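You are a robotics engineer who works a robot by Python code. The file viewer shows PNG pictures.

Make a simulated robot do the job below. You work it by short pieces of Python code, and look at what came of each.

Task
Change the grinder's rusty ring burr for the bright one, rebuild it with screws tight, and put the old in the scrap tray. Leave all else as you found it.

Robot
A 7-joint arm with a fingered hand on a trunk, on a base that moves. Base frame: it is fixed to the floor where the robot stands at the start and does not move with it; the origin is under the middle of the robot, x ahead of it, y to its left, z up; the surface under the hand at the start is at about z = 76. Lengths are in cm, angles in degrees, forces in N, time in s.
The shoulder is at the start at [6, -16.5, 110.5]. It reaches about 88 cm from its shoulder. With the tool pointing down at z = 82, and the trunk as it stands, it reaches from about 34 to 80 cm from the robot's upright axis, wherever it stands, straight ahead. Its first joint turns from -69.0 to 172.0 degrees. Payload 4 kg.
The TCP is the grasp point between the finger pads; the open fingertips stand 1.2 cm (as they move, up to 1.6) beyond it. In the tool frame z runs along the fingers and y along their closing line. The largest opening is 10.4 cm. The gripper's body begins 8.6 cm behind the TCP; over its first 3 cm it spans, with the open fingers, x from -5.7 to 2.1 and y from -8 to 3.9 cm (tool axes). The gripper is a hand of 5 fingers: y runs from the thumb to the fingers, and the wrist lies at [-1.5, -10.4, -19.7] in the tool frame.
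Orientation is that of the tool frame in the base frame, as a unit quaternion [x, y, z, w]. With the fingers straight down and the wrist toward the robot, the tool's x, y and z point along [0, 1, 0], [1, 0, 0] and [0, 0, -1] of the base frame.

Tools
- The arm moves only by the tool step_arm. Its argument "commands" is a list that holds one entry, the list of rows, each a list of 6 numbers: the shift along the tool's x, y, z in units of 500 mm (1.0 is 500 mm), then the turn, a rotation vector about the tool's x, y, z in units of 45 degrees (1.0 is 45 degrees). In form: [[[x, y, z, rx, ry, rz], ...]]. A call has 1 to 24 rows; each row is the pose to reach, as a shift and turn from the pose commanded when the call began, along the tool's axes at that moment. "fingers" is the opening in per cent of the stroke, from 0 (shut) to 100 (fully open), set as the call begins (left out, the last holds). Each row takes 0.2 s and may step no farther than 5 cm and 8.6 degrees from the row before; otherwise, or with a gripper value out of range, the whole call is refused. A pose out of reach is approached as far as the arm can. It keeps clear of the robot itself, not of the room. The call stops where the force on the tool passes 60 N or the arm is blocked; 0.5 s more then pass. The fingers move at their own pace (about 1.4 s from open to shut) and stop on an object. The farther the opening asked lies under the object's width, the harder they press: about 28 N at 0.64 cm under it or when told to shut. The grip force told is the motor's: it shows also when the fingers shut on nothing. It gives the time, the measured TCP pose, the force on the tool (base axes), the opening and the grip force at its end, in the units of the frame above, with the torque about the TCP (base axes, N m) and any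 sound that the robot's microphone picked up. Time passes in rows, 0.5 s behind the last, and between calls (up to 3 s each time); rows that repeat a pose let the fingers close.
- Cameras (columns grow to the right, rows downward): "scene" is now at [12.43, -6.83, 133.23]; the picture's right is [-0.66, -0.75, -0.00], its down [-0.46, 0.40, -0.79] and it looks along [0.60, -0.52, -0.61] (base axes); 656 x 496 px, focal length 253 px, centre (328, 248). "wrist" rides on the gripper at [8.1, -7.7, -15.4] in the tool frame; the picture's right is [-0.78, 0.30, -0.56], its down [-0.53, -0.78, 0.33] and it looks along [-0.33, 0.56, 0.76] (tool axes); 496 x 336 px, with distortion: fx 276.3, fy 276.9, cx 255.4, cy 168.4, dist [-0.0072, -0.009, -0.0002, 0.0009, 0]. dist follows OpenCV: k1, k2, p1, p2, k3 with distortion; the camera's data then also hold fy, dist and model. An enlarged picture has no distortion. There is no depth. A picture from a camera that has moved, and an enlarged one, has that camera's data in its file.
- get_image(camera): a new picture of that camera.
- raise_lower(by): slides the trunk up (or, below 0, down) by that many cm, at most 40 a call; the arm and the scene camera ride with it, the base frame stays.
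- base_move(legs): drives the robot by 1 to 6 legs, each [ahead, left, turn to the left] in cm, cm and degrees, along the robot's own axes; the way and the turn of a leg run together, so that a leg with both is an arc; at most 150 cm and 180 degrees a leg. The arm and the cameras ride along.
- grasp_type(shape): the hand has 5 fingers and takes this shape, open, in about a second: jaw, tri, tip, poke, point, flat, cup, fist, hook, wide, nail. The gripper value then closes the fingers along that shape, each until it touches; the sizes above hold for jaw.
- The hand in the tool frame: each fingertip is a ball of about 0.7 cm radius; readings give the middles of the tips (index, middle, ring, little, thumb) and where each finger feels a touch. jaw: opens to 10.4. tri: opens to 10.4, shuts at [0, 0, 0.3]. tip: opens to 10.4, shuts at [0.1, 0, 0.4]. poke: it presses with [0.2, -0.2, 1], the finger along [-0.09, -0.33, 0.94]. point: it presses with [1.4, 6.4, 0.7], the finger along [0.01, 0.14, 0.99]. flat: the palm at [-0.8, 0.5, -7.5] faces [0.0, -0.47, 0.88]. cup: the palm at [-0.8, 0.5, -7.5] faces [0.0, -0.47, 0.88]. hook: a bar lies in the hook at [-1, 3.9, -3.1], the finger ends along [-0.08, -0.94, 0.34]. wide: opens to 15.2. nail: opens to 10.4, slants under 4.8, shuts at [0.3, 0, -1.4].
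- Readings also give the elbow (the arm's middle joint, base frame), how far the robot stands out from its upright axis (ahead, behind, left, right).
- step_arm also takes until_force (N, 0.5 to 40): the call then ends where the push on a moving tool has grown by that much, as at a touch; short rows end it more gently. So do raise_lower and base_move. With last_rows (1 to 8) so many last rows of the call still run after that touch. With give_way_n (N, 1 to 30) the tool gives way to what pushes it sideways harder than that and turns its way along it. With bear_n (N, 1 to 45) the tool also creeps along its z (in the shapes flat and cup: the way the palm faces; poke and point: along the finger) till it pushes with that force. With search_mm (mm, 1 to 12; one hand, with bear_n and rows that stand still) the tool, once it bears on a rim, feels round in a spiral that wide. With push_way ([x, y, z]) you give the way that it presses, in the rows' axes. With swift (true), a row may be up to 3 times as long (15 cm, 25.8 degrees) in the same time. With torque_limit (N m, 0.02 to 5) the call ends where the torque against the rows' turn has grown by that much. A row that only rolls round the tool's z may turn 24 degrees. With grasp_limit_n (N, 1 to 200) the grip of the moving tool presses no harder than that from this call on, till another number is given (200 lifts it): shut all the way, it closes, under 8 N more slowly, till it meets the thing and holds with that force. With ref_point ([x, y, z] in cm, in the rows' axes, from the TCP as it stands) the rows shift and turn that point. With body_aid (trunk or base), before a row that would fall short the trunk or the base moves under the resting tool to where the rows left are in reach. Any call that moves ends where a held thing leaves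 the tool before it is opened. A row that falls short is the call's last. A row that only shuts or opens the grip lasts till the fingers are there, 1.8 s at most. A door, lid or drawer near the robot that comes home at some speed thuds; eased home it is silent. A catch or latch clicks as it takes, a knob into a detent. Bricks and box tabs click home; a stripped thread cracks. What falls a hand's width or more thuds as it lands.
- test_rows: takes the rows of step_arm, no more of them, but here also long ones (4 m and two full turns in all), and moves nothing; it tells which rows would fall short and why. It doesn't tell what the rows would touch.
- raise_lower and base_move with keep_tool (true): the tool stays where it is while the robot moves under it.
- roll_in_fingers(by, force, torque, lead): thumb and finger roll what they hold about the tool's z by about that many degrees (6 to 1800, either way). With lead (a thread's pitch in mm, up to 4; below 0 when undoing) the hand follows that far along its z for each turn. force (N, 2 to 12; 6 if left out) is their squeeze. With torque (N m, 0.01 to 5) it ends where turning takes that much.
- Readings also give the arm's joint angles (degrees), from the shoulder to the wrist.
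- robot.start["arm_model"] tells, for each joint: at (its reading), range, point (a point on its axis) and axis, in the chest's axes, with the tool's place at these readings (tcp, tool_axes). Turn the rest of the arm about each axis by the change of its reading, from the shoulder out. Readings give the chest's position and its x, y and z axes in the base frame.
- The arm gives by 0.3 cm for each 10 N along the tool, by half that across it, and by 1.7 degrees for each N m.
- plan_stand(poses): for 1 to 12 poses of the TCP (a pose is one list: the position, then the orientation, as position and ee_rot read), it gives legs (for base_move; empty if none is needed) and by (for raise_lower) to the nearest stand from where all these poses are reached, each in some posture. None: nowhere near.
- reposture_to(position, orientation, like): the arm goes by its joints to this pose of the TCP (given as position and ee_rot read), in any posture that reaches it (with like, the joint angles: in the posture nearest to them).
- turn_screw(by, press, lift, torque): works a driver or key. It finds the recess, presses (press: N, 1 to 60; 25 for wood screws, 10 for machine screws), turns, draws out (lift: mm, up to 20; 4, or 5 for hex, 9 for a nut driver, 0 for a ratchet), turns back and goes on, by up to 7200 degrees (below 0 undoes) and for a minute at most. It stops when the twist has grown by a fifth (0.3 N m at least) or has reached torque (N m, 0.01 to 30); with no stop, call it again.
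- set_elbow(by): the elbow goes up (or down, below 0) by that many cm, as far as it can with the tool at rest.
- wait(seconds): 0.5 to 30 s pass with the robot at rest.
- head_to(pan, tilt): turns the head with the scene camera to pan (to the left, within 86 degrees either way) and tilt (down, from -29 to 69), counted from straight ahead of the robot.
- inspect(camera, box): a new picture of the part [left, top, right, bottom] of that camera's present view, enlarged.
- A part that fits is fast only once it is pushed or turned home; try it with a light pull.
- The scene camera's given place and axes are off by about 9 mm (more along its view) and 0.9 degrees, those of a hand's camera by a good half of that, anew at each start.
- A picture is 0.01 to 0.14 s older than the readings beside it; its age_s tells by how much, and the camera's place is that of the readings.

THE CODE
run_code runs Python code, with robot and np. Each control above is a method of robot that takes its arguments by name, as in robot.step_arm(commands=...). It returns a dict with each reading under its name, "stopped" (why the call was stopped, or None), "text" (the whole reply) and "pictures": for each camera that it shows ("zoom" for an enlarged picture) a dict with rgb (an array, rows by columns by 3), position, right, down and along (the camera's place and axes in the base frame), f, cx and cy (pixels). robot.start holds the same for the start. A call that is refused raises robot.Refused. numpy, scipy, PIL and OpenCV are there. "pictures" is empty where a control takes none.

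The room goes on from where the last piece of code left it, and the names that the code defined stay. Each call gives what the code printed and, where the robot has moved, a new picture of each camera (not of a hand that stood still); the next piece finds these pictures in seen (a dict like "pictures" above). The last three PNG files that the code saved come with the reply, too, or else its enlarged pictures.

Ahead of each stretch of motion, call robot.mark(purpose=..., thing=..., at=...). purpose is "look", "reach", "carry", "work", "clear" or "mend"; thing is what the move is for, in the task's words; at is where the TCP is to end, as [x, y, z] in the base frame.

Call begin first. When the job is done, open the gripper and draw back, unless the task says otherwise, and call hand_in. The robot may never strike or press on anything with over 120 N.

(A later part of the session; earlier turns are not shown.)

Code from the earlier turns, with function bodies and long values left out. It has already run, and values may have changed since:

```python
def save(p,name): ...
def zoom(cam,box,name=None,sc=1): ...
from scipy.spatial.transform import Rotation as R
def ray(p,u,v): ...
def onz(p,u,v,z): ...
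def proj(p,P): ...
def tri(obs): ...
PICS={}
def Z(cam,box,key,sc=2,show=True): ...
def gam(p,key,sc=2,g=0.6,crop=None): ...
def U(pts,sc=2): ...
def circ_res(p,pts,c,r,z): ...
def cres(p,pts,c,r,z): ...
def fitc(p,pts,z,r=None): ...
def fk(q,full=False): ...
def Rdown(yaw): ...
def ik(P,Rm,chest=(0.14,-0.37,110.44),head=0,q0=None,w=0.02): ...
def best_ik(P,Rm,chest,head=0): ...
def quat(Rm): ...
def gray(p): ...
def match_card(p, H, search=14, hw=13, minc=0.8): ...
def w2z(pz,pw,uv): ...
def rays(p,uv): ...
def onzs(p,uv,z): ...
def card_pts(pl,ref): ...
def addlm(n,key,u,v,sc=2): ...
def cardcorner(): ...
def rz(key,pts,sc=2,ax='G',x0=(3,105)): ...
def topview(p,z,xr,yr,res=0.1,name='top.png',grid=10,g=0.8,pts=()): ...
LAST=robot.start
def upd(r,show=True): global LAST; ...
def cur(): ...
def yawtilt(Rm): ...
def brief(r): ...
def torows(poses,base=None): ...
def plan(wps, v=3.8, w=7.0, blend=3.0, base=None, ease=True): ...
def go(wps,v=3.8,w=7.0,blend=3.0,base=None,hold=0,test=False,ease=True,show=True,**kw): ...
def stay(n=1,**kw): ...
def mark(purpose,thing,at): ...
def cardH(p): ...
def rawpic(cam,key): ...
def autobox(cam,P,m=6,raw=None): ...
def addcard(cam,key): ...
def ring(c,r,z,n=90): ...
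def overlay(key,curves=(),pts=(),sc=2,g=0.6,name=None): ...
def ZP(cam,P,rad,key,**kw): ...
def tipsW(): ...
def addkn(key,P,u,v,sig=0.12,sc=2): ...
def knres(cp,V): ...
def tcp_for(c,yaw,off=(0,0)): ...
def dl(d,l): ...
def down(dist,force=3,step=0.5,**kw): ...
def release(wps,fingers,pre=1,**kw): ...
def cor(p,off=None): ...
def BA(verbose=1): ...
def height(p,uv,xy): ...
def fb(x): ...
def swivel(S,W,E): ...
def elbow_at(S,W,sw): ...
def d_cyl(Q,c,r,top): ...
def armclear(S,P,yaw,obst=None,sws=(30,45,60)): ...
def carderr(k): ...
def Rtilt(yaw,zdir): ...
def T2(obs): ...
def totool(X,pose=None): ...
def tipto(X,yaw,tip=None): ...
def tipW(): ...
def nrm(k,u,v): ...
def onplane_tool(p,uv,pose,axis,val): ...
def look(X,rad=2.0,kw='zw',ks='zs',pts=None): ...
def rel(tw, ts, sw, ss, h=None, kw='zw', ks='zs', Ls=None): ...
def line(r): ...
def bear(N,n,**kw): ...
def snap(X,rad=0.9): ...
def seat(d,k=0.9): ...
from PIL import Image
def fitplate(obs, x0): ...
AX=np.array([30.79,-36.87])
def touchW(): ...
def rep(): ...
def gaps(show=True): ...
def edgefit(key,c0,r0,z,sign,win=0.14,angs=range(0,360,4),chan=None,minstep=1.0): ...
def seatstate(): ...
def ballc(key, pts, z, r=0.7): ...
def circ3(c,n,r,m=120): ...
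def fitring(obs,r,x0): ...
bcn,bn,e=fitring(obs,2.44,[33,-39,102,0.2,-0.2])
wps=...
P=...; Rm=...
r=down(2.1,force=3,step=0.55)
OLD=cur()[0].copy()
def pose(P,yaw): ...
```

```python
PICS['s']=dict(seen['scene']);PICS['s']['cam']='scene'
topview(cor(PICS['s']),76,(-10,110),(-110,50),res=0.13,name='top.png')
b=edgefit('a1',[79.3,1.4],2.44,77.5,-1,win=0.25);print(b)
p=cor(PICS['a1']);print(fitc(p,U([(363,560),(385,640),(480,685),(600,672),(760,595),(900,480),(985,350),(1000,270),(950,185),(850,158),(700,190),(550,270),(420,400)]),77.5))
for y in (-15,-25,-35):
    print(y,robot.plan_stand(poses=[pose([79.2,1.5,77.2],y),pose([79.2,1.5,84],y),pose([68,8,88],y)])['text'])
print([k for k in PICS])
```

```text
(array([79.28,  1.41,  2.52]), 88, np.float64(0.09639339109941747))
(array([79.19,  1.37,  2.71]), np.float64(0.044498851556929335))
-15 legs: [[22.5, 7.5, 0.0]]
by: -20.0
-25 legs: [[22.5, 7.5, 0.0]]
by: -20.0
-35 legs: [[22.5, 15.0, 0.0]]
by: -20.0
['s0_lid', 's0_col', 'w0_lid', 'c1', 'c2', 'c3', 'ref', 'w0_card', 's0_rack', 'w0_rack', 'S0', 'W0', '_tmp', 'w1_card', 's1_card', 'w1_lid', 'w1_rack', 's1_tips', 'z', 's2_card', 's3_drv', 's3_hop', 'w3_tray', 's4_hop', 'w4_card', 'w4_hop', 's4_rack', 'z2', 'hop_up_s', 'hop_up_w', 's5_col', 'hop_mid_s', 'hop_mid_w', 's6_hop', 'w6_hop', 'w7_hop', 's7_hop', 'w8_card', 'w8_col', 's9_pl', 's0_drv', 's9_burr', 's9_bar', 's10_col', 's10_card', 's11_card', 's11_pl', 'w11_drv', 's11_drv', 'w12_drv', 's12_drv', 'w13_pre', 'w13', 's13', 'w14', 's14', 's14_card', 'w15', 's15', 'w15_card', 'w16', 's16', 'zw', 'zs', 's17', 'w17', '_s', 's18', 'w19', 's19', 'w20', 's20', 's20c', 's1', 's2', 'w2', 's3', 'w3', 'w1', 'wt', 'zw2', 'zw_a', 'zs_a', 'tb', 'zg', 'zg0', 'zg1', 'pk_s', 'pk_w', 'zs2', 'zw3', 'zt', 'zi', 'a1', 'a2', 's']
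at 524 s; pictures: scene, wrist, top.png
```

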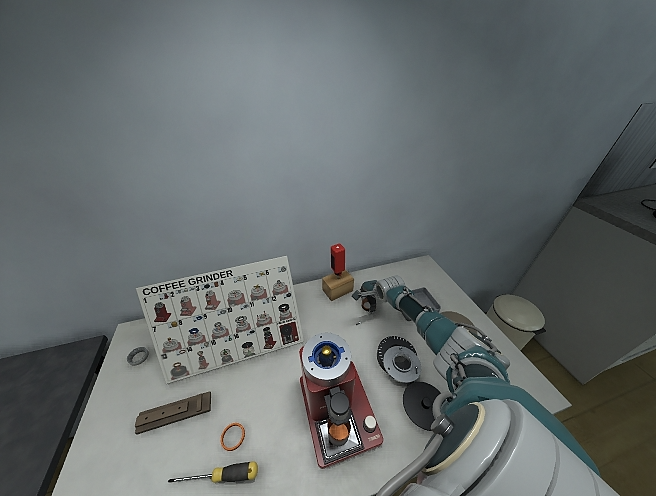

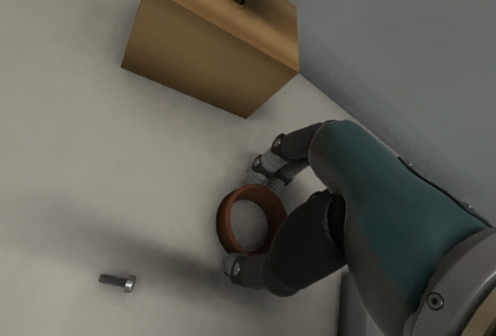

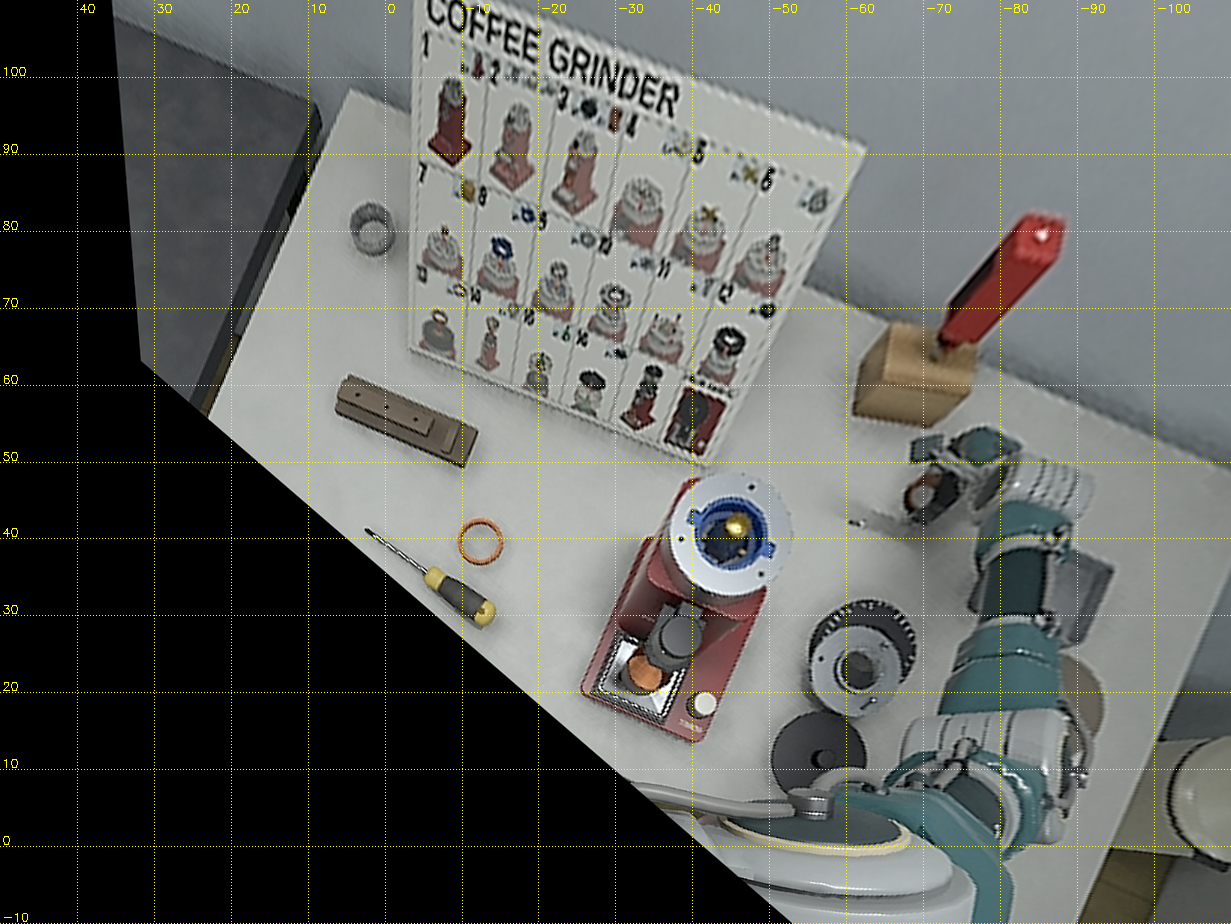

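```python
topview(cor(PICS['S0']),76,(-30,100),(-110,50),res=0.14,name='top.png')
Image.fromarray(np.asarray(PICS['S0']['rgb']).astype(np.uint8)).resize((1312,992)).save('a0.png')
topview(cor(PICS['W0']),76,(-30,100),(-110,50),res=0.14,name='top2.png')
print(robot.start['text'][:3000])
```

```text
clock: 0.0
position: [42.04, -31.02, 119.86]
ee_rot: [0.707, 0.707, 0.0, -0.001]
contact_force: [-0.3, -0.2, -0.1]
ft_torque: [-0.02, 0.01, -0.01]
gripper_width: 10.38
finger_force: 0.0
shape: jaw
fingertips: [[0.58, 5.85, 0.33], [-1.1, 5.9, 0.4], [-2.85, 5.84, 0.03], [-4.38, 5.65, -1.9], [0.01, -5.91, 0.11]]
joint angles: [11.7, 122.7, 20.1, 108.7, 115.8, -73.3, 27.7]
elbow: [3.99, -44.72, 129.47]
trunk travel left (down, up): [-60.0, 31.0]
robot x, y, heading: [0.27, -0.45, 0.4]
stands out: [49.7, 24.0, 24.0, 53.1]
chest position: [0.14, -0.37, 110.44]
chest axes: [[1.0, 0.0, -0.001], [0.0, 1.0, 0.0035], [0.001, -0.0035, 1.0]]
head pan, tilt: [-41.1, 37.3]
at 524 s; pictures: top.png, a0.png, top2.png
```

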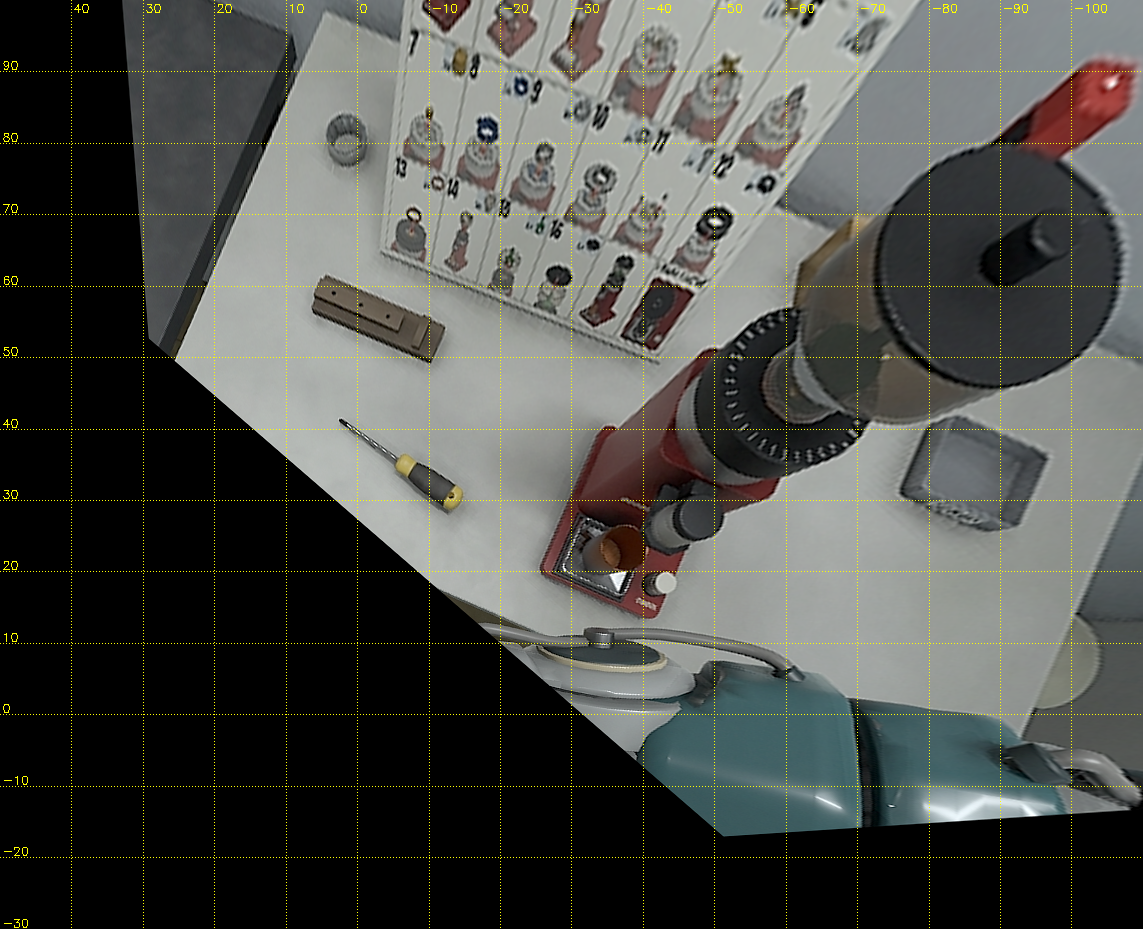

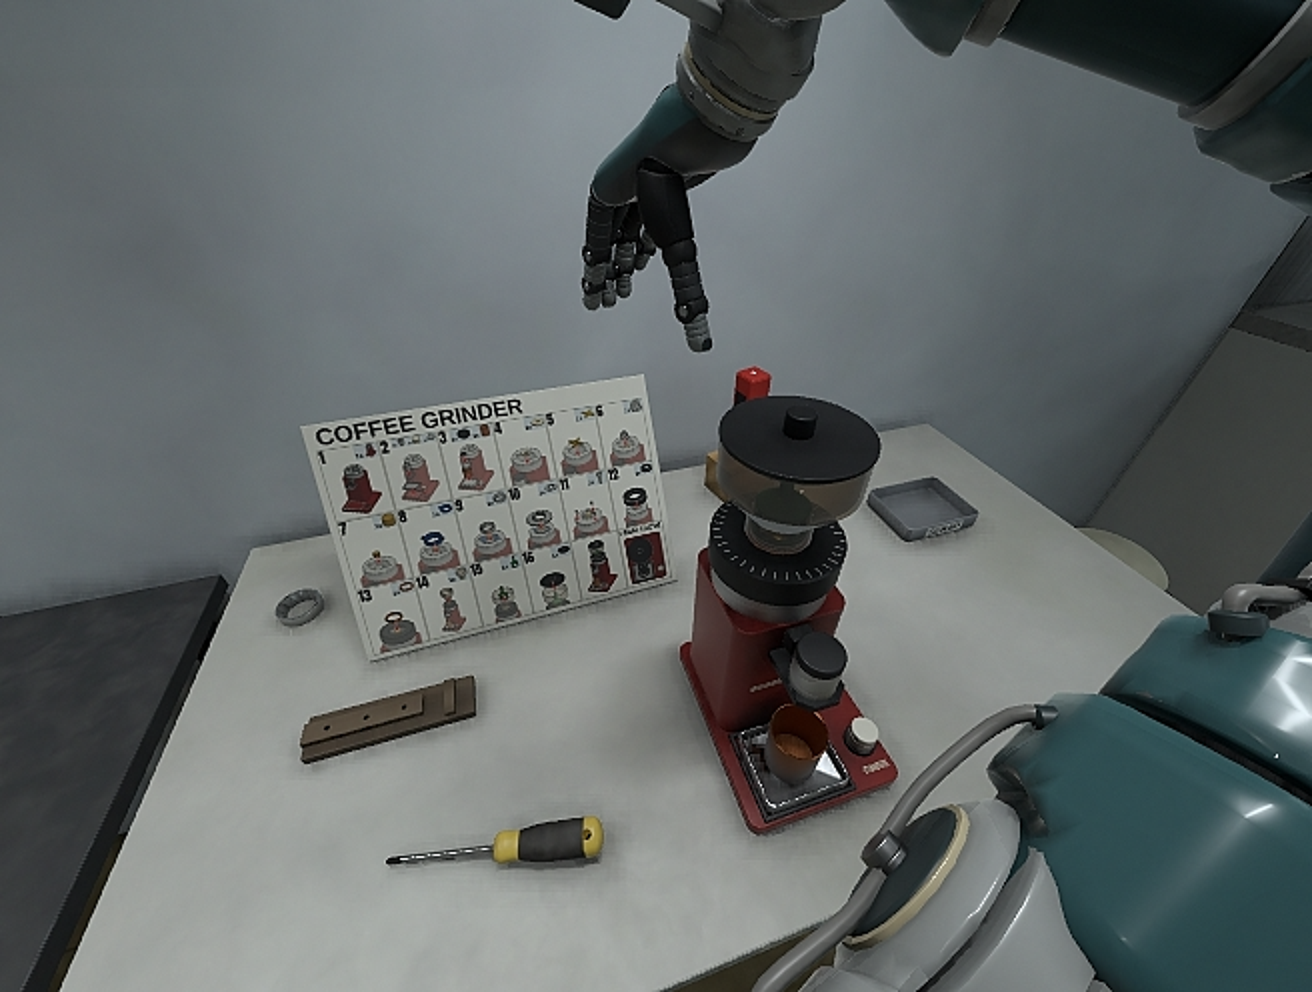

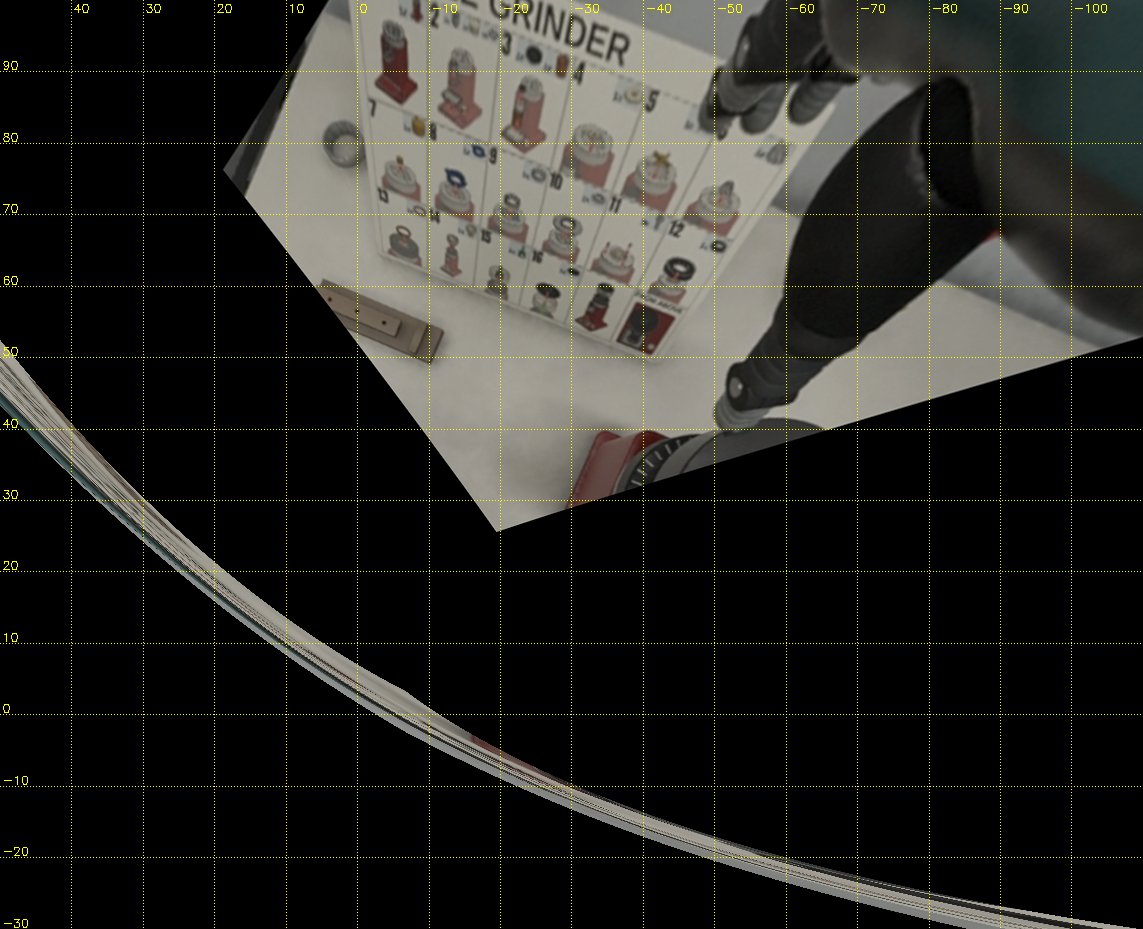

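```python
E1=np.array([np.cos(np.radians(-23.5)),np.sin(np.radians(-23.5)),0]);E2=np.array([-E1[1],E1[0],0])
def tf(a,b,z): return a*E1+b*E2+np.array([0,0,z])
P,Rm=cur()
wps=[(P+[0,0,6],Rm),(np.array([42,-58,105.5]),-25),(tf(52,-20,108),-23.5),(tf(54,4,102),-23.5)]
r=go(wps,v=4.2,test=True,blend=5)
mark('clear','rusty ring burr',tf(54,4,102))
r=release(wps,68,pre=2,v=4.2,blend=5)
```

```text
20 rows: every row is in reach
fingertips at the last pose, as now bent (base frame): [[54.0, -18.3, 101.9], [53.5, -19.9, 101.8], [49.5, -20.2, 108.7], [49.0, -21.2, 109.2], [47.9, -16.7, 101.9]]
t 531.1 P [51.11, -17.94, 102.43] yaw/tilt (np.float64(-23.67), array([0.  , 0.41])) F [0.5, -0.2, 0.5] T [0.0, 0.01, 0.0] w 7.09 ff 0.1 stop None
   tips [[0.8, 4.19, 0.36], [-0.76, 4.18, 0.4], [-2.49, -0.7, -5.7], [-3.67, -0.8, -6.2], [0.11, -4.37, 0.33]] q [41.4, 21.9, -46.4, 107.7, 10.7, -106.2, 66.9] elb [23.99, -38.97, 108.83] chest [-4.19, -11.32, 132.05]
    {"joints allow a turn about the tool's z of": [90.0, -240.0]}
at 531 s; pictures: scene, wrist
```

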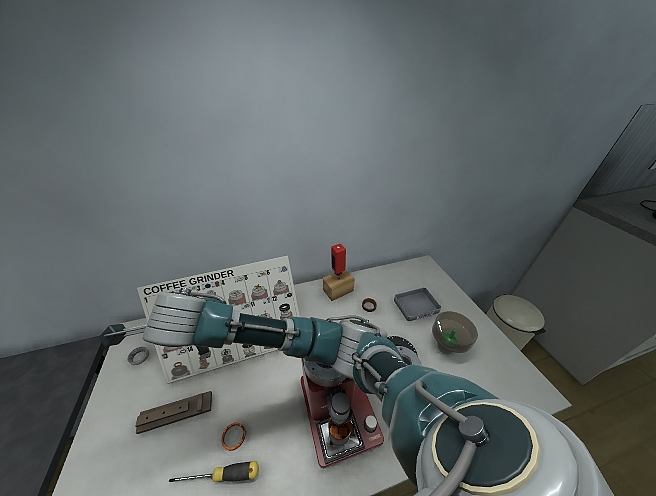

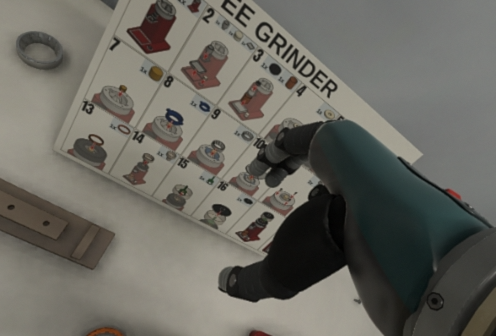

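```python
mark('reach','bright ring burr',tf(54,34,102))
r=upd(robot.set_elbow(by=8))
r=upd(robot.base_move(legs=[[12.0,27.5,0]]))
print(LAST['robot x, y, heading'])
```

```text
t 532.2 P [51.12, -17.97, 102.4] yaw/tilt (np.float64(-23.83), array([0.23, 0.28])) F [-0.5, -0.2, -0.1] T [0.0, 0.03, 0.01] w 7.09 ff 0.0 stop None
   tips [[0.8, 4.19, 0.36], [-0.76, 4.18, 0.4], [-2.49, -0.7, -5.7], [-3.67, -0.8, -6.2], [0.11, -4.37, 0.33]] q [57.2, 31.2, -66.9, 107.7, 26.7, -100.6, 84.3] elb [26.98, -43.29, 116.14] chest [-4.35, -11.32, 131.89]
t 534.7 P [62.97, 9.73, 102.35] yaw/tilt (np.float64(-23.41), array([0.  , 0.41])) F [0.2, 0.2, -0.4] T [-0.01, 0.03, -0.01] w 7.09 ff 0.1 stop None
   tips [[0.8, 4.19, 0.36], [-0.76, 4.18, 0.4], [-2.49, -0.7, -5.7], [-3.67, -0.8, -6.2], [0.11, -4.37, 0.33]] q [57.1, 31.2, -66.7, 107.7, 26.7, -100.6, 84.1] elb [39.26, -16.05, 116.55] chest [7.66, 16.13, 132.05]
[7.63, 16.62, 0.1]
at 535 s; pictures: scene, wrist
```

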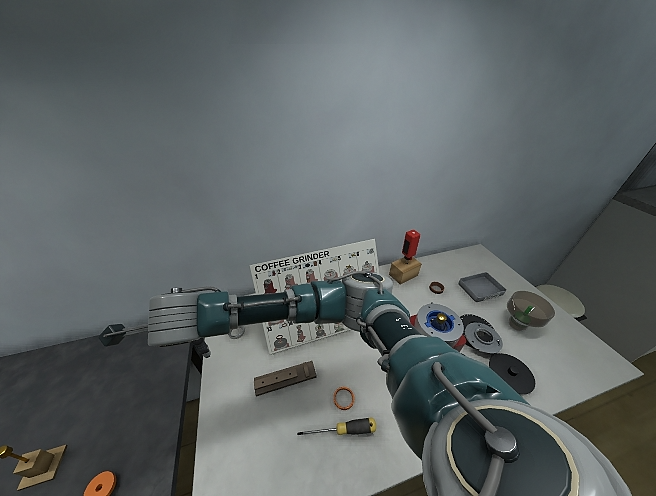

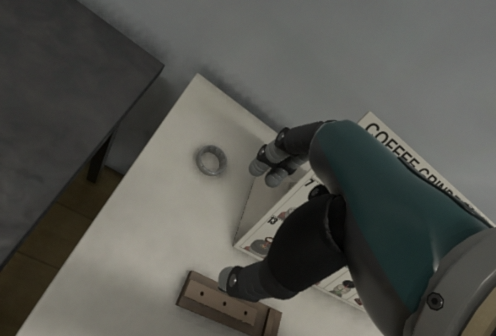

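```python
PICS['w']=dict(seen['wrist']);PICS['w']['cam']='wrist'
PICS['s2']=dict(seen['scene']);PICS['s2']['cam']='scene'
C,e=tri([(cor(PICS['w']),370,111),(cor(PICS['s2']),250,266),(cor(PICS['s']),137,288)]);print('card corner',C,e,C@E1,C@E2)
ZP('wrist',np.array([79.2,1.4,77]),4.5,'a2');overlay('a2',curves=[ring([79.2,1.4],2.72,77.5)])
```

```text
card corner [ 78.17  -8.78 102.28] [np.float64(0.034427303834341214), np.float64(0.1270983109169588), np.float64(0.10078679111314091)] 75.18906178096552 23.119065795372897
at 535 s; pictures: a2.png
```

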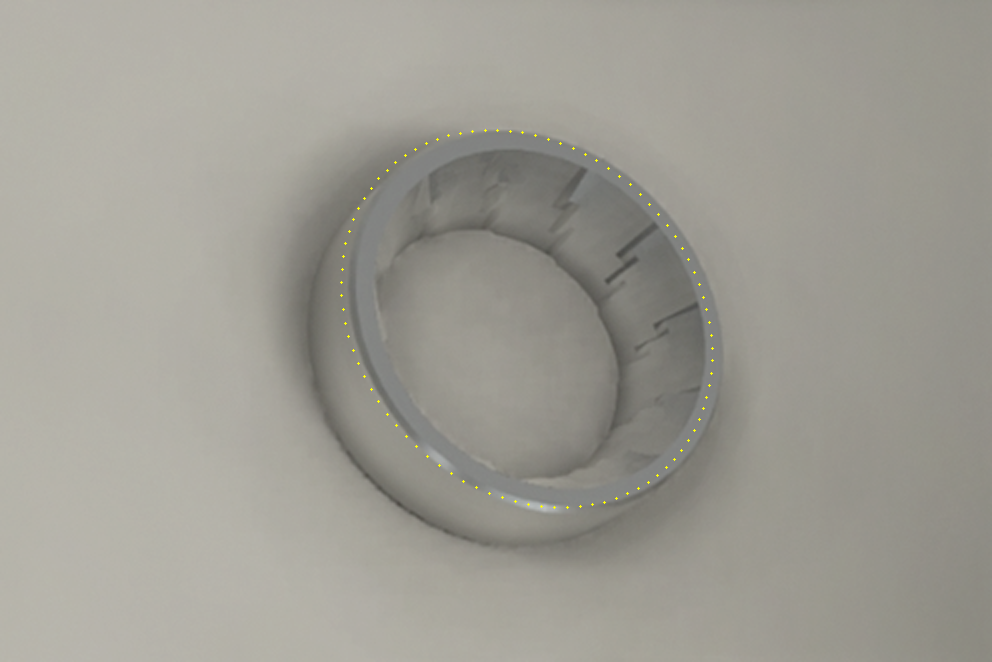

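```python
NB2=np.array([79.22,1.27,77.25])
G=tcp_for(NB2,-23.5,(-0.05,-0.1))
mark('reach','bright ring burr',G)
r=upd(robot.raise_lower(by=-8))
wps=[(G+[0,0,5],-23.5),(G+[0,0,0.2],-23.5)]
t=go(wps,v=3.6,test=True)
if 'every row is in reach' in t['text']:
    r=go(wps,v=3.6)
    ZP('wrist',NB2,5.5,'a2');overlay('a2',curves=[ring(NB2,2.72,77.5)])
    T=tipsW()[[0,1,4]];print(T,np.linalg.norm(T[:,:2]-NB2[:2],axis=1))
```

```text
t 536.3 P [62.99, 9.54, 94.47] yaw/tilt (np.float64(-23.41), array([0.  , 0.41])) F [-0.4, -1.4, 0.4] T [0.02, 0.0, -0.02] w 7.09 ff 0.0 stop None
   tips [[0.8, 4.19, 0.36], [-0.76, 4.18, 0.4], [-2.49, -0.7, -5.7], [-3.67, -0.8, -6.2], [0.11, -4.37, 0.33]] q [57.3, 31.2, -66.7, 107.7, 26.9, -100.7, 84.1] elb [39.06, -15.7, 108.33] chest [7.61, 16.1, 124.01]
10 rows: every row is in reach
fingertips at the last pose, as now bent (base frame): [[83.5, 0.4, 77.0], [82.8, -1.1, 77.0], [77.6, -0.7, 83.0], [77.1, -1.8, 83.6], [75.3, 3.0, 77.1]]
t 538.9 P [79.31, 1.37, 77.36] yaw/tilt (np.float64(-23.51), array([0., 0.])) F [0.5, 0.4, -0.1] T [-0.02, 0.0, 0.03] w 7.09 ff 0.0 stop None
   tips [[0.8, 4.19, 0.36], [-0.76, 4.18, 0.4], [-2.49, -0.7, -5.7], [-3.67, -0.8, -6.2], [0.11, -4.37, 0.33]] q [55.4, 18.3, -67.5, 49.2, 23.8, -56.6, 66.5] elb [40.74, -8.76, 105.98] chest [7.75, 16.06, 123.92]
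    {"joints allow a turn about the tool's z of": [30.0, -40.0]}
[[83.47  0.43 77.  ]
 [82.84 -0.99 76.96]
 [75.35  3.21 77.03]] [4.33 4.27 4.33]
at 539 s; pictures: scene, wrist, a2.png
```

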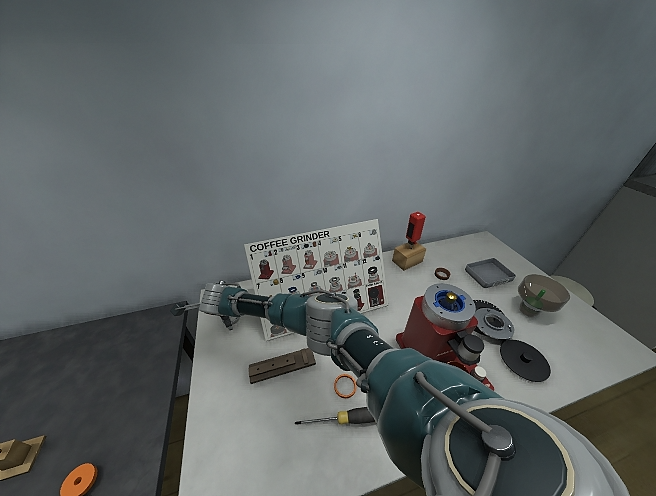

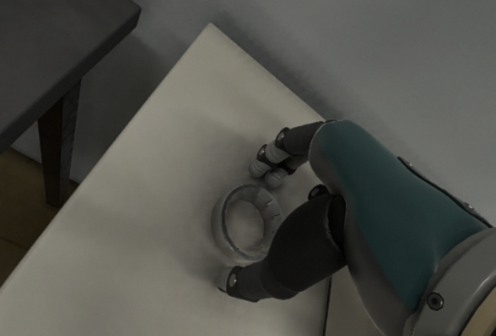

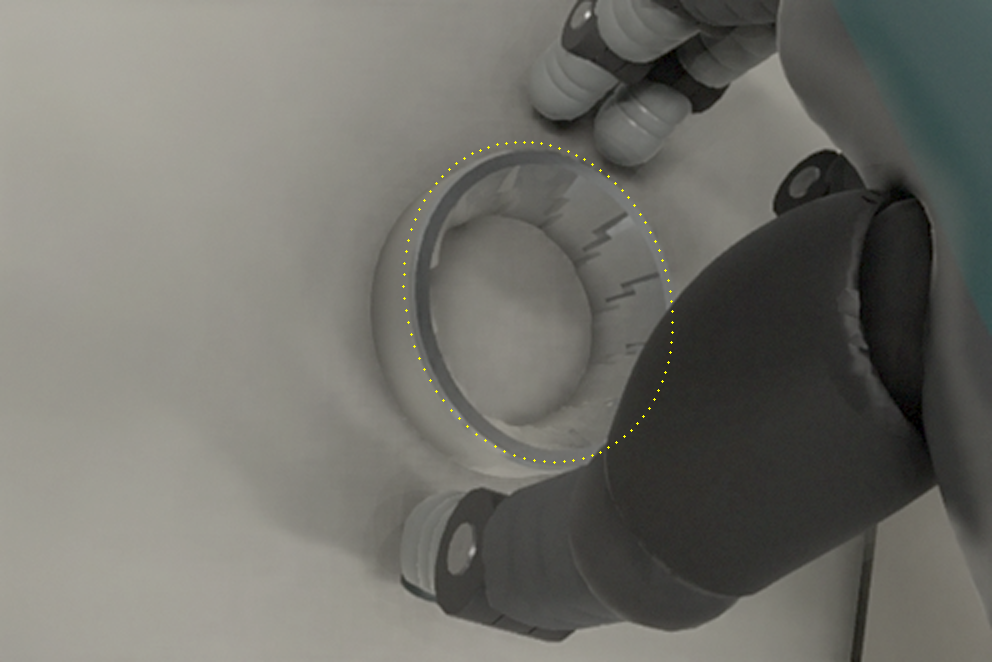

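```python
mark('reach','bright ring burr',cur()[0])
r=stay(4,fingers=35,grasp_limit_n=10)
mark('carry','bright ring burr',cur()[0]+[0,0,14])
r=upd(robot.raise_lower(by=14))
P,Rm=cur()
ZP('wrist',P,5.5,'a2');overlay('a2',curves=[ring(P-0.2*Rm[:,1]-0.05*Rm[:,0],2.72,P[2]+0.14)])
```

```text
t 540.6 P [79.32, 1.37, 77.35] yaw/tilt (np.float64(-23.51), array([0., 0.])) F [0.1, 0.3, -0.2] T [0.0, -0.03, 0.01] w 4.66 ff 9.8 stop None
   tips [[0.87, 2.89, 0.41], [-0.89, 2.85, 0.36], [-2.48, -0.69, -6.25], [-3.6, -0.69, -6.77], [-0.05, -3.35, 0.31]] q [55.4, 18.3, -67.5, 49.2, 23.7, -56.6, 66.6] elb [40.88, -8.91, 105.96] chest [7.77, 16.05, 123.92]
    {'mean force': [0.34, -0.18, -0.03], 'touch': [[0.76, 2.4, 0.36], [-0.68, 2.56, 0.45], None, None, [0.05, -2.87, 0.3]], "joints allow a turn about the tool's z of": [30.0, -40.0]}
t 542.9 P [79.31, 1.34, 91.24] yaw/tilt (np.float64(-23.51), array([0., 0.])) F [0.3, 0.1, -1.4] T [-0.03, 0.04, -0.02] w 4.66 ff 10.3 stop None
   tips [[0.87, 2.89, 0.41], [-0.89, 2.85, 0.36], [-2.52, -0.43, -6.65], [-3.69, -0.47, -7.07], [-0.13, -3.41, 0.33]] q [55.8, 18.5, -68.9, 49.2, 24.5, -56.3, 67.3] elb [41.01, -8.9, 119.99] chest [7.84, 16.05, 138.07]
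    {'touch': [[0.75, 2.45, 0.41], [-0.68, 2.48, 0.42], None, None, [-0.08, -2.93, 0.32]]}
at 543 s; pictures: scene, wrist, a2.png
```

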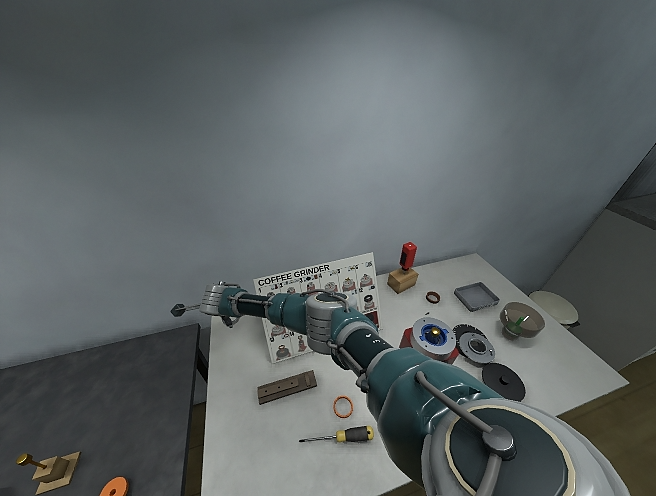

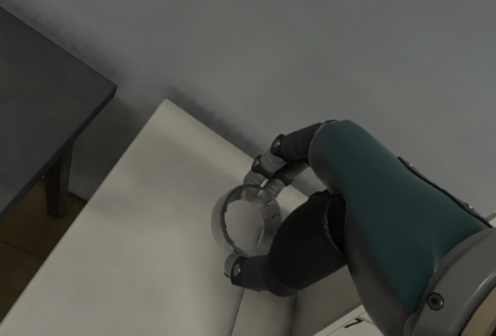

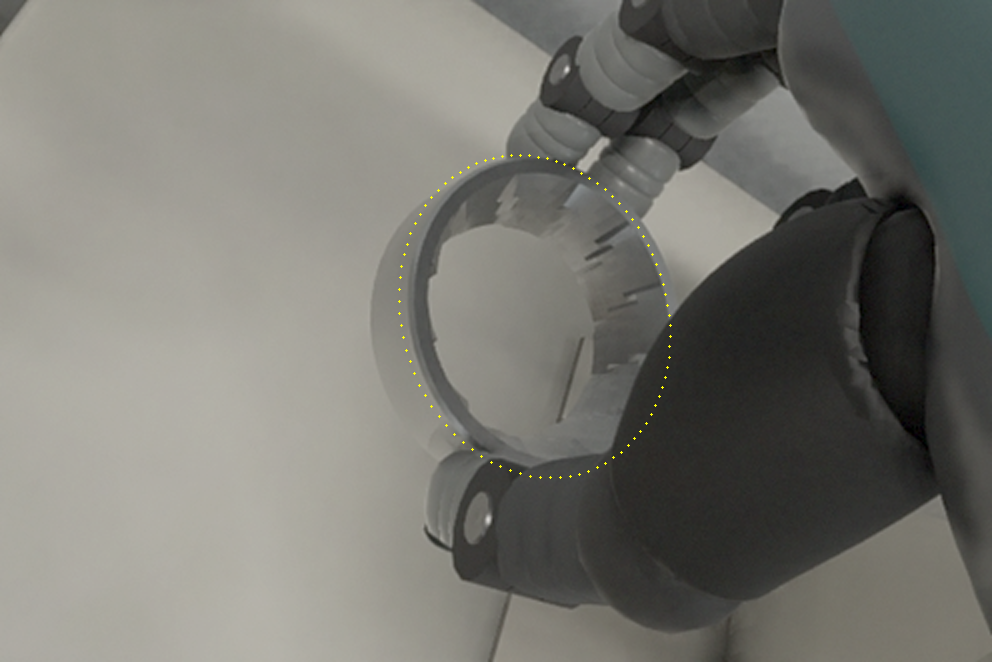

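```python
tgt=np.array([30.8,-36.9,106.0])+np.array([12.2,27.45,0])
wps=[(tf(58,32,98),-10),(tgt,60)]
t=go(wps,v=3.8,test=True,blend=6)
mark('carry','bright ring burr',[30.8,-36.9,101.0])
if 'every row is in reach' in t['text']:
    r=go(wps,v=3.8,blend=6)
    if not r['stopped'] and LAST['elbow'][2]>108:
        r=upd(robot.base_move(legs=[[-12.2,-27.45,0]]));print(LAST['robot x, y, heading'])
        P,Rm=cur()
        ZP('wrist',np.array([*AX,102]),6.5,'a2');overlay('a2',curves=[ring(AX,2.92,99.55)])
        ZP('scene',np.array([*AX,102]),6.5,'a1');overlay('a1',curves=[ring(AX,2.92,99.55)])
```

```text
16 rows: every row is in reach
fingertips at the last pose, as now bent (base frame): [[43.7, -6.5, 105.8], [45.2, -7.4, 105.8], [44.9, -11.0, 112.8], [45.9, -11.7, 113.3], [41.4, -12.4, 105.9]]
t 546.7 P [42.89, -9.5, 106.16] yaw/tilt (np.float64(59.62), array([ 0.05, -0.25])) F [-0.1, -0.2, -1.8] T [0.03, 0.01, 0.04] w 4.56 ff 10.1 stop None
   tips [[0.87, 2.89, 0.41], [-0.89, 2.85, 0.36], [-2.52, -0.43, -6.65], [-3.69, -0.47, -7.07], [-0.01, -3.34, 0.33]] q [49.3, 93.8, -74.9, 125.7, 100.8, -36.3, -40.3] elb [13.72, -33.92, 138.64] chest [7.41, 15.97, 138.06]
    {'touch': [[0.78, 2.39, 0.36], [-0.65, 2.4, 0.48], None, None, [0.13, -2.86, 0.32]], "joints allow a turn about the tool's z of": [10.0, -180.0]}
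t 549.7 P [31.16, -36.86, 106.19] yaw/tilt (np.float64(59.51), array([-0.09, -0.33])) F [-0.2, -0.6, -1.8] T [0.0, 0.02, -0.01] w 4.64 ff 9.6 stop None
   tips [[0.8, 2.81, 0.44], [-0.76, 2.87, 0.42], [-2.52, -0.43, -6.65], [-3.69, -0.47, -7.07], [-0.1, -3.45, 0.33]] q [49.3, 93.8, -74.9, 125.7, 100.8, -36.3, -40.2] elb [1.83, -61.39, 138.6] chest [-4.48, -11.53, 138.05]
    {'touch': [[0.69, 2.34, 0.43], [-0.71, 2.37, 0.43], None, None, [-0.01, -2.99, 0.3]]}
[-4.57, -11.02, 0.4]
at 550 s; pictures: scene, wrist, a2.png, a1.png
```

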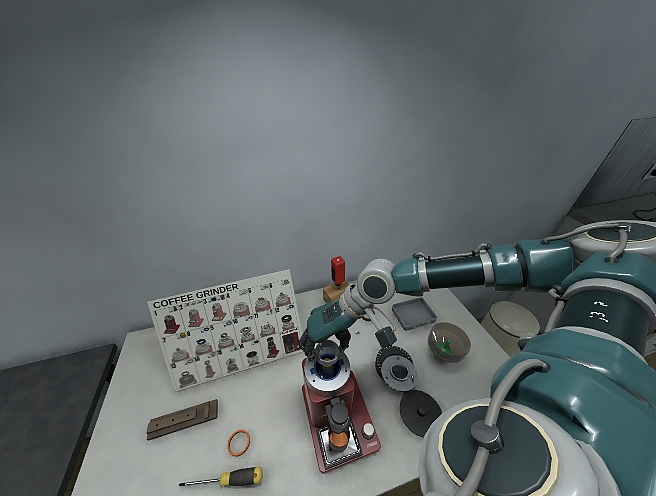

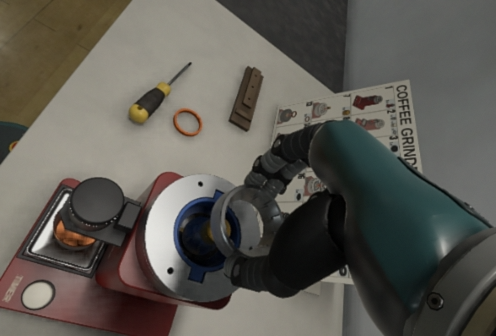

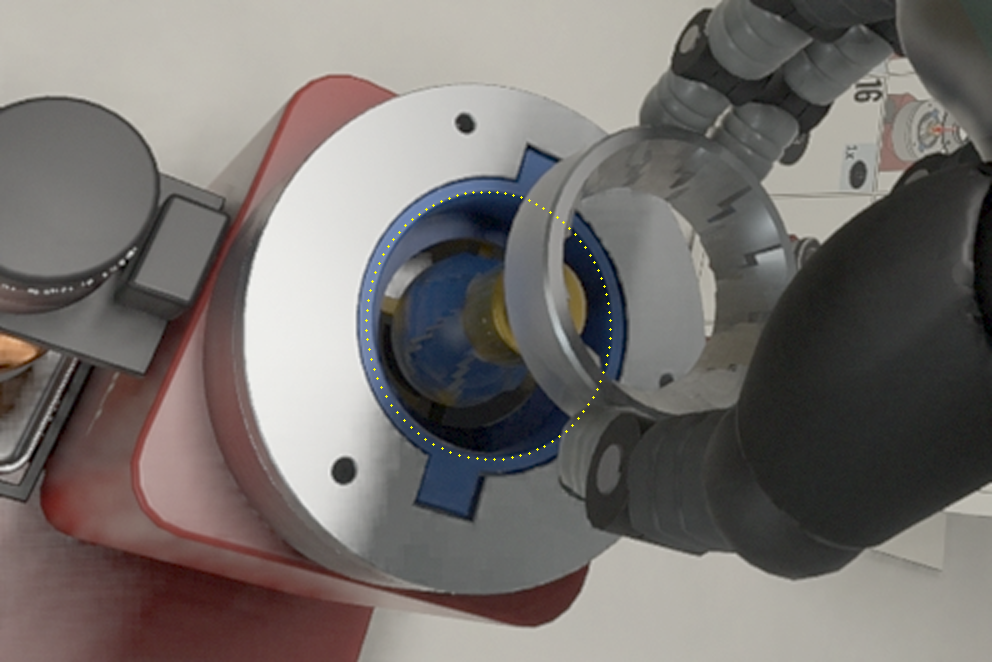

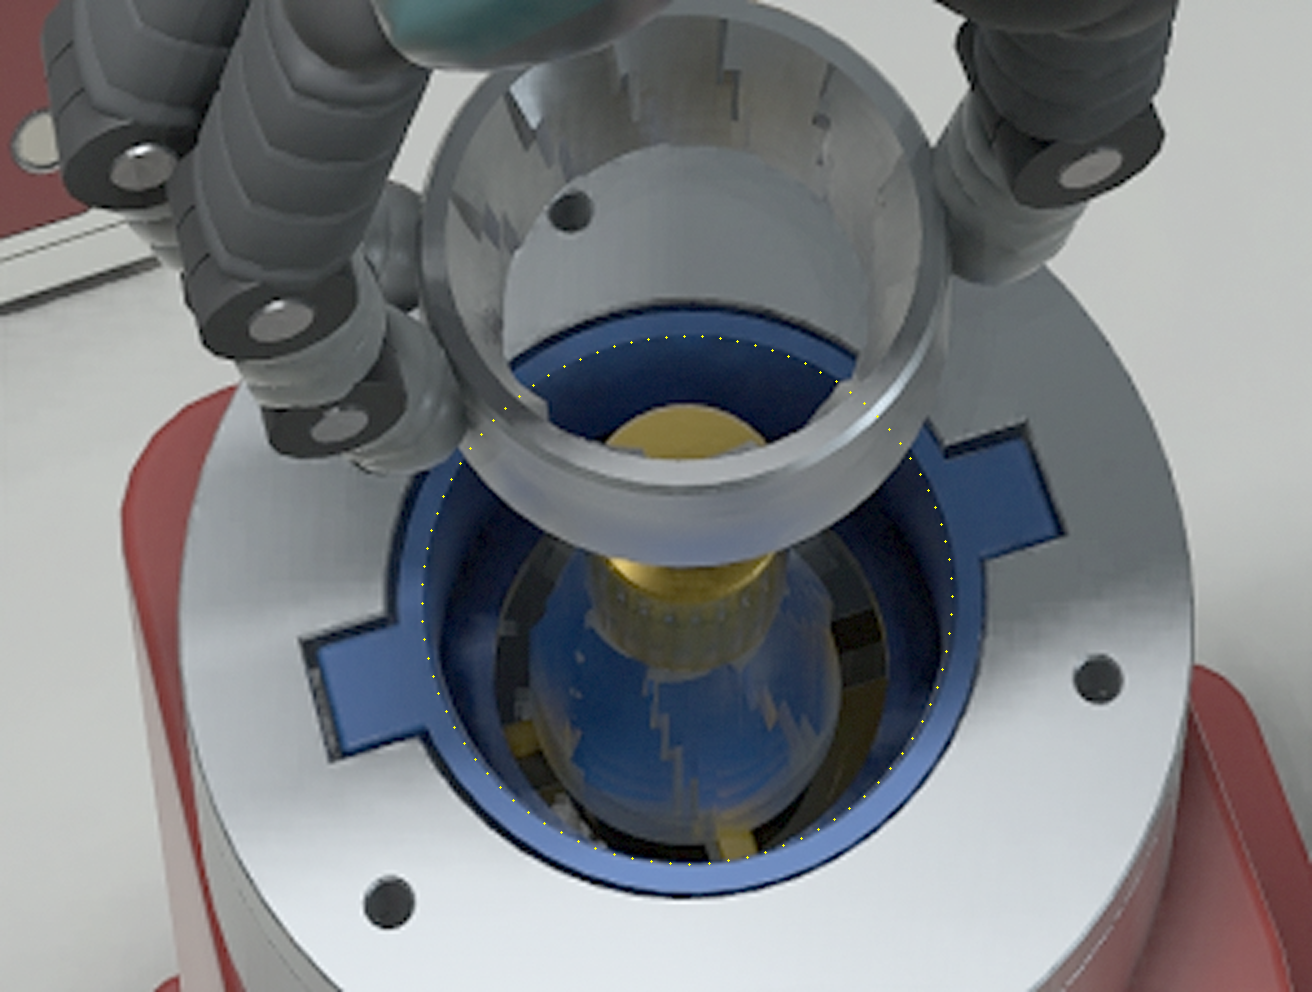

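```python
G=tcp_for([30.76,-36.92,101.4],59.5,(-0.05,-0.25))
r=go([(G+[0,0,1.8],59.5),(G,59.5)],v=1.5,blend=0.8,hold=1,until_force=4)
P,Rm=cur()
ZP('wrist',np.array([*AX,100.5]),4.5,'a2');ZP('scene',np.array([*AX,100.5]),4.0,'a1')
c=P+Rm@[-0.05,-0.25,0]
for k in('a1','a2'): overlay(k,curves=[ring([30.76,-36.92],2.92,99.55),ring(c,2.76,P[2]-1.35),ring(c,2.44,P[2]+0.15)])
```

```text
t 552.1 P [30.73, -36.73, 101.31] yaw/tilt (np.float64(59.62), array([0.09, 0.33])) F [0.0, -0.5, -1.1] T [-0.05, 0.01, -0.02] w 4.58 ff 9.8 stop None
   tips [[0.79, 2.92, 0.42], [-0.76, 2.87, 0.42], [-2.52, -0.43, -6.65], [-3.69, -0.47, -7.07], [-0.01, -3.38, 0.29]] q [44.8, 90.3, -78.7, 122.1, 98.2, -29.6, -43.0] elb [3.19, -61.64, 136.94] chest [-4.46, -11.51, 138.05]
    {'touch': [[0.84, 2.36, 0.38], [-0.7, 2.42, 0.39], None, None, [0.18, -2.9, 0.28]], "joints allow a turn about the tool's z of": [10.0, -180.0]}
at 552 s; pictures: scene, wrist, a1.png, a2.png
```

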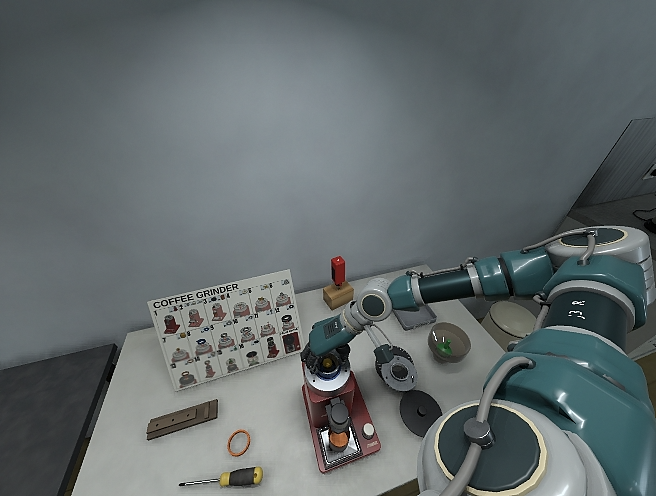

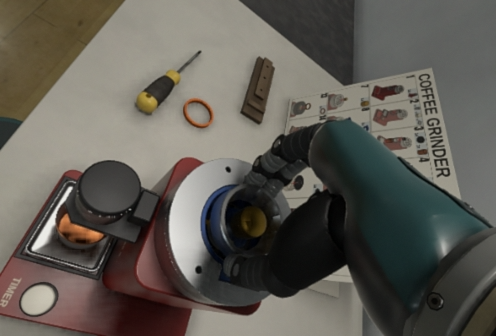

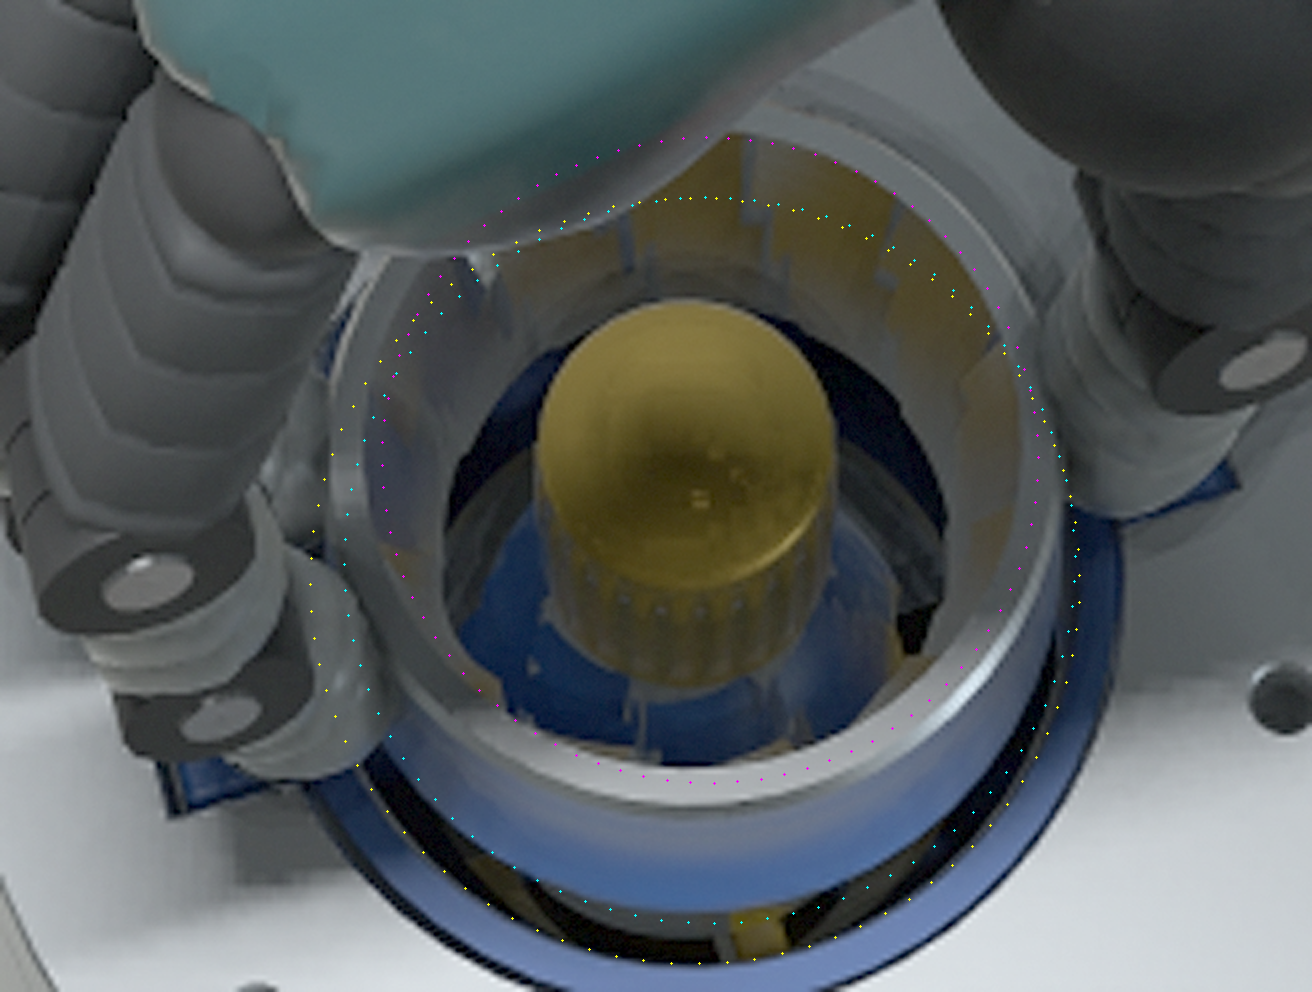

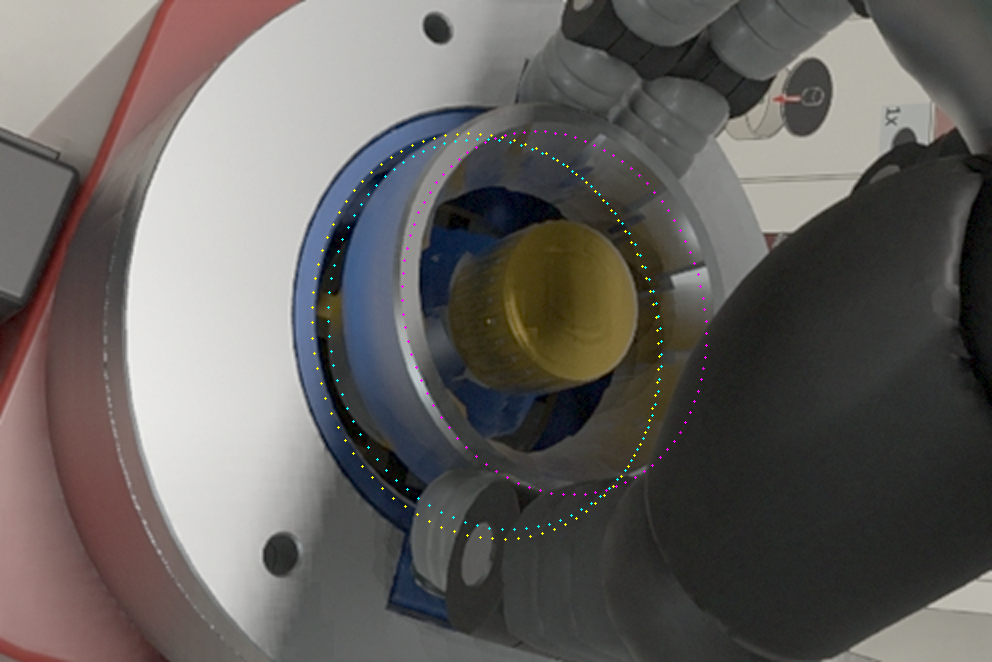

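```python
r=upd(robot.raise_lower(by=-0.8,until_force=4))
P,Rm=cur()
ZP('wrist',np.array([*AX,100.5]),4.5,'a2');ZP('scene',np.array([*AX,100.5]),4.0,'a1')
c=P+Rm@[-0.15,-0.17,0]
for k in('a1','a2'): overlay(k,curves=[ring([30.76,-36.92],2.92,99.55),ring(c,2.76,P[2]-1.35),ring(c,2.44,P[2]+0.15)])
```

```text
t 553.0 P [30.71, -36.71, 100.8] yaw/tilt (np.float64(59.62), array([0.45, 0.35])) F [0.7, -0.1, 1.3] T [0.01, -0.04, 0.0] w 4.58 ff 9.8 stop None
   tips [[0.79, 2.92, 0.42], [-0.76, 2.87, 0.42], [-2.52, -0.43, -6.65], [-3.69, -0.47, -7.07], [-0.01, -3.38, 0.29]] q [44.6, 90.4, -78.4, 122.3, 98.2, -29.5, -43.0] elb [3.13, -61.7, 136.44] chest [-4.43, -11.4, 137.25]
    {'touch': [[0.78, 2.45, 0.42], [-0.72, 2.43, 0.71], None, None, [0.07, -3.02, 0.37]]}
at 553 s; pictures: scene, wrist, a1.png, a2.png
```

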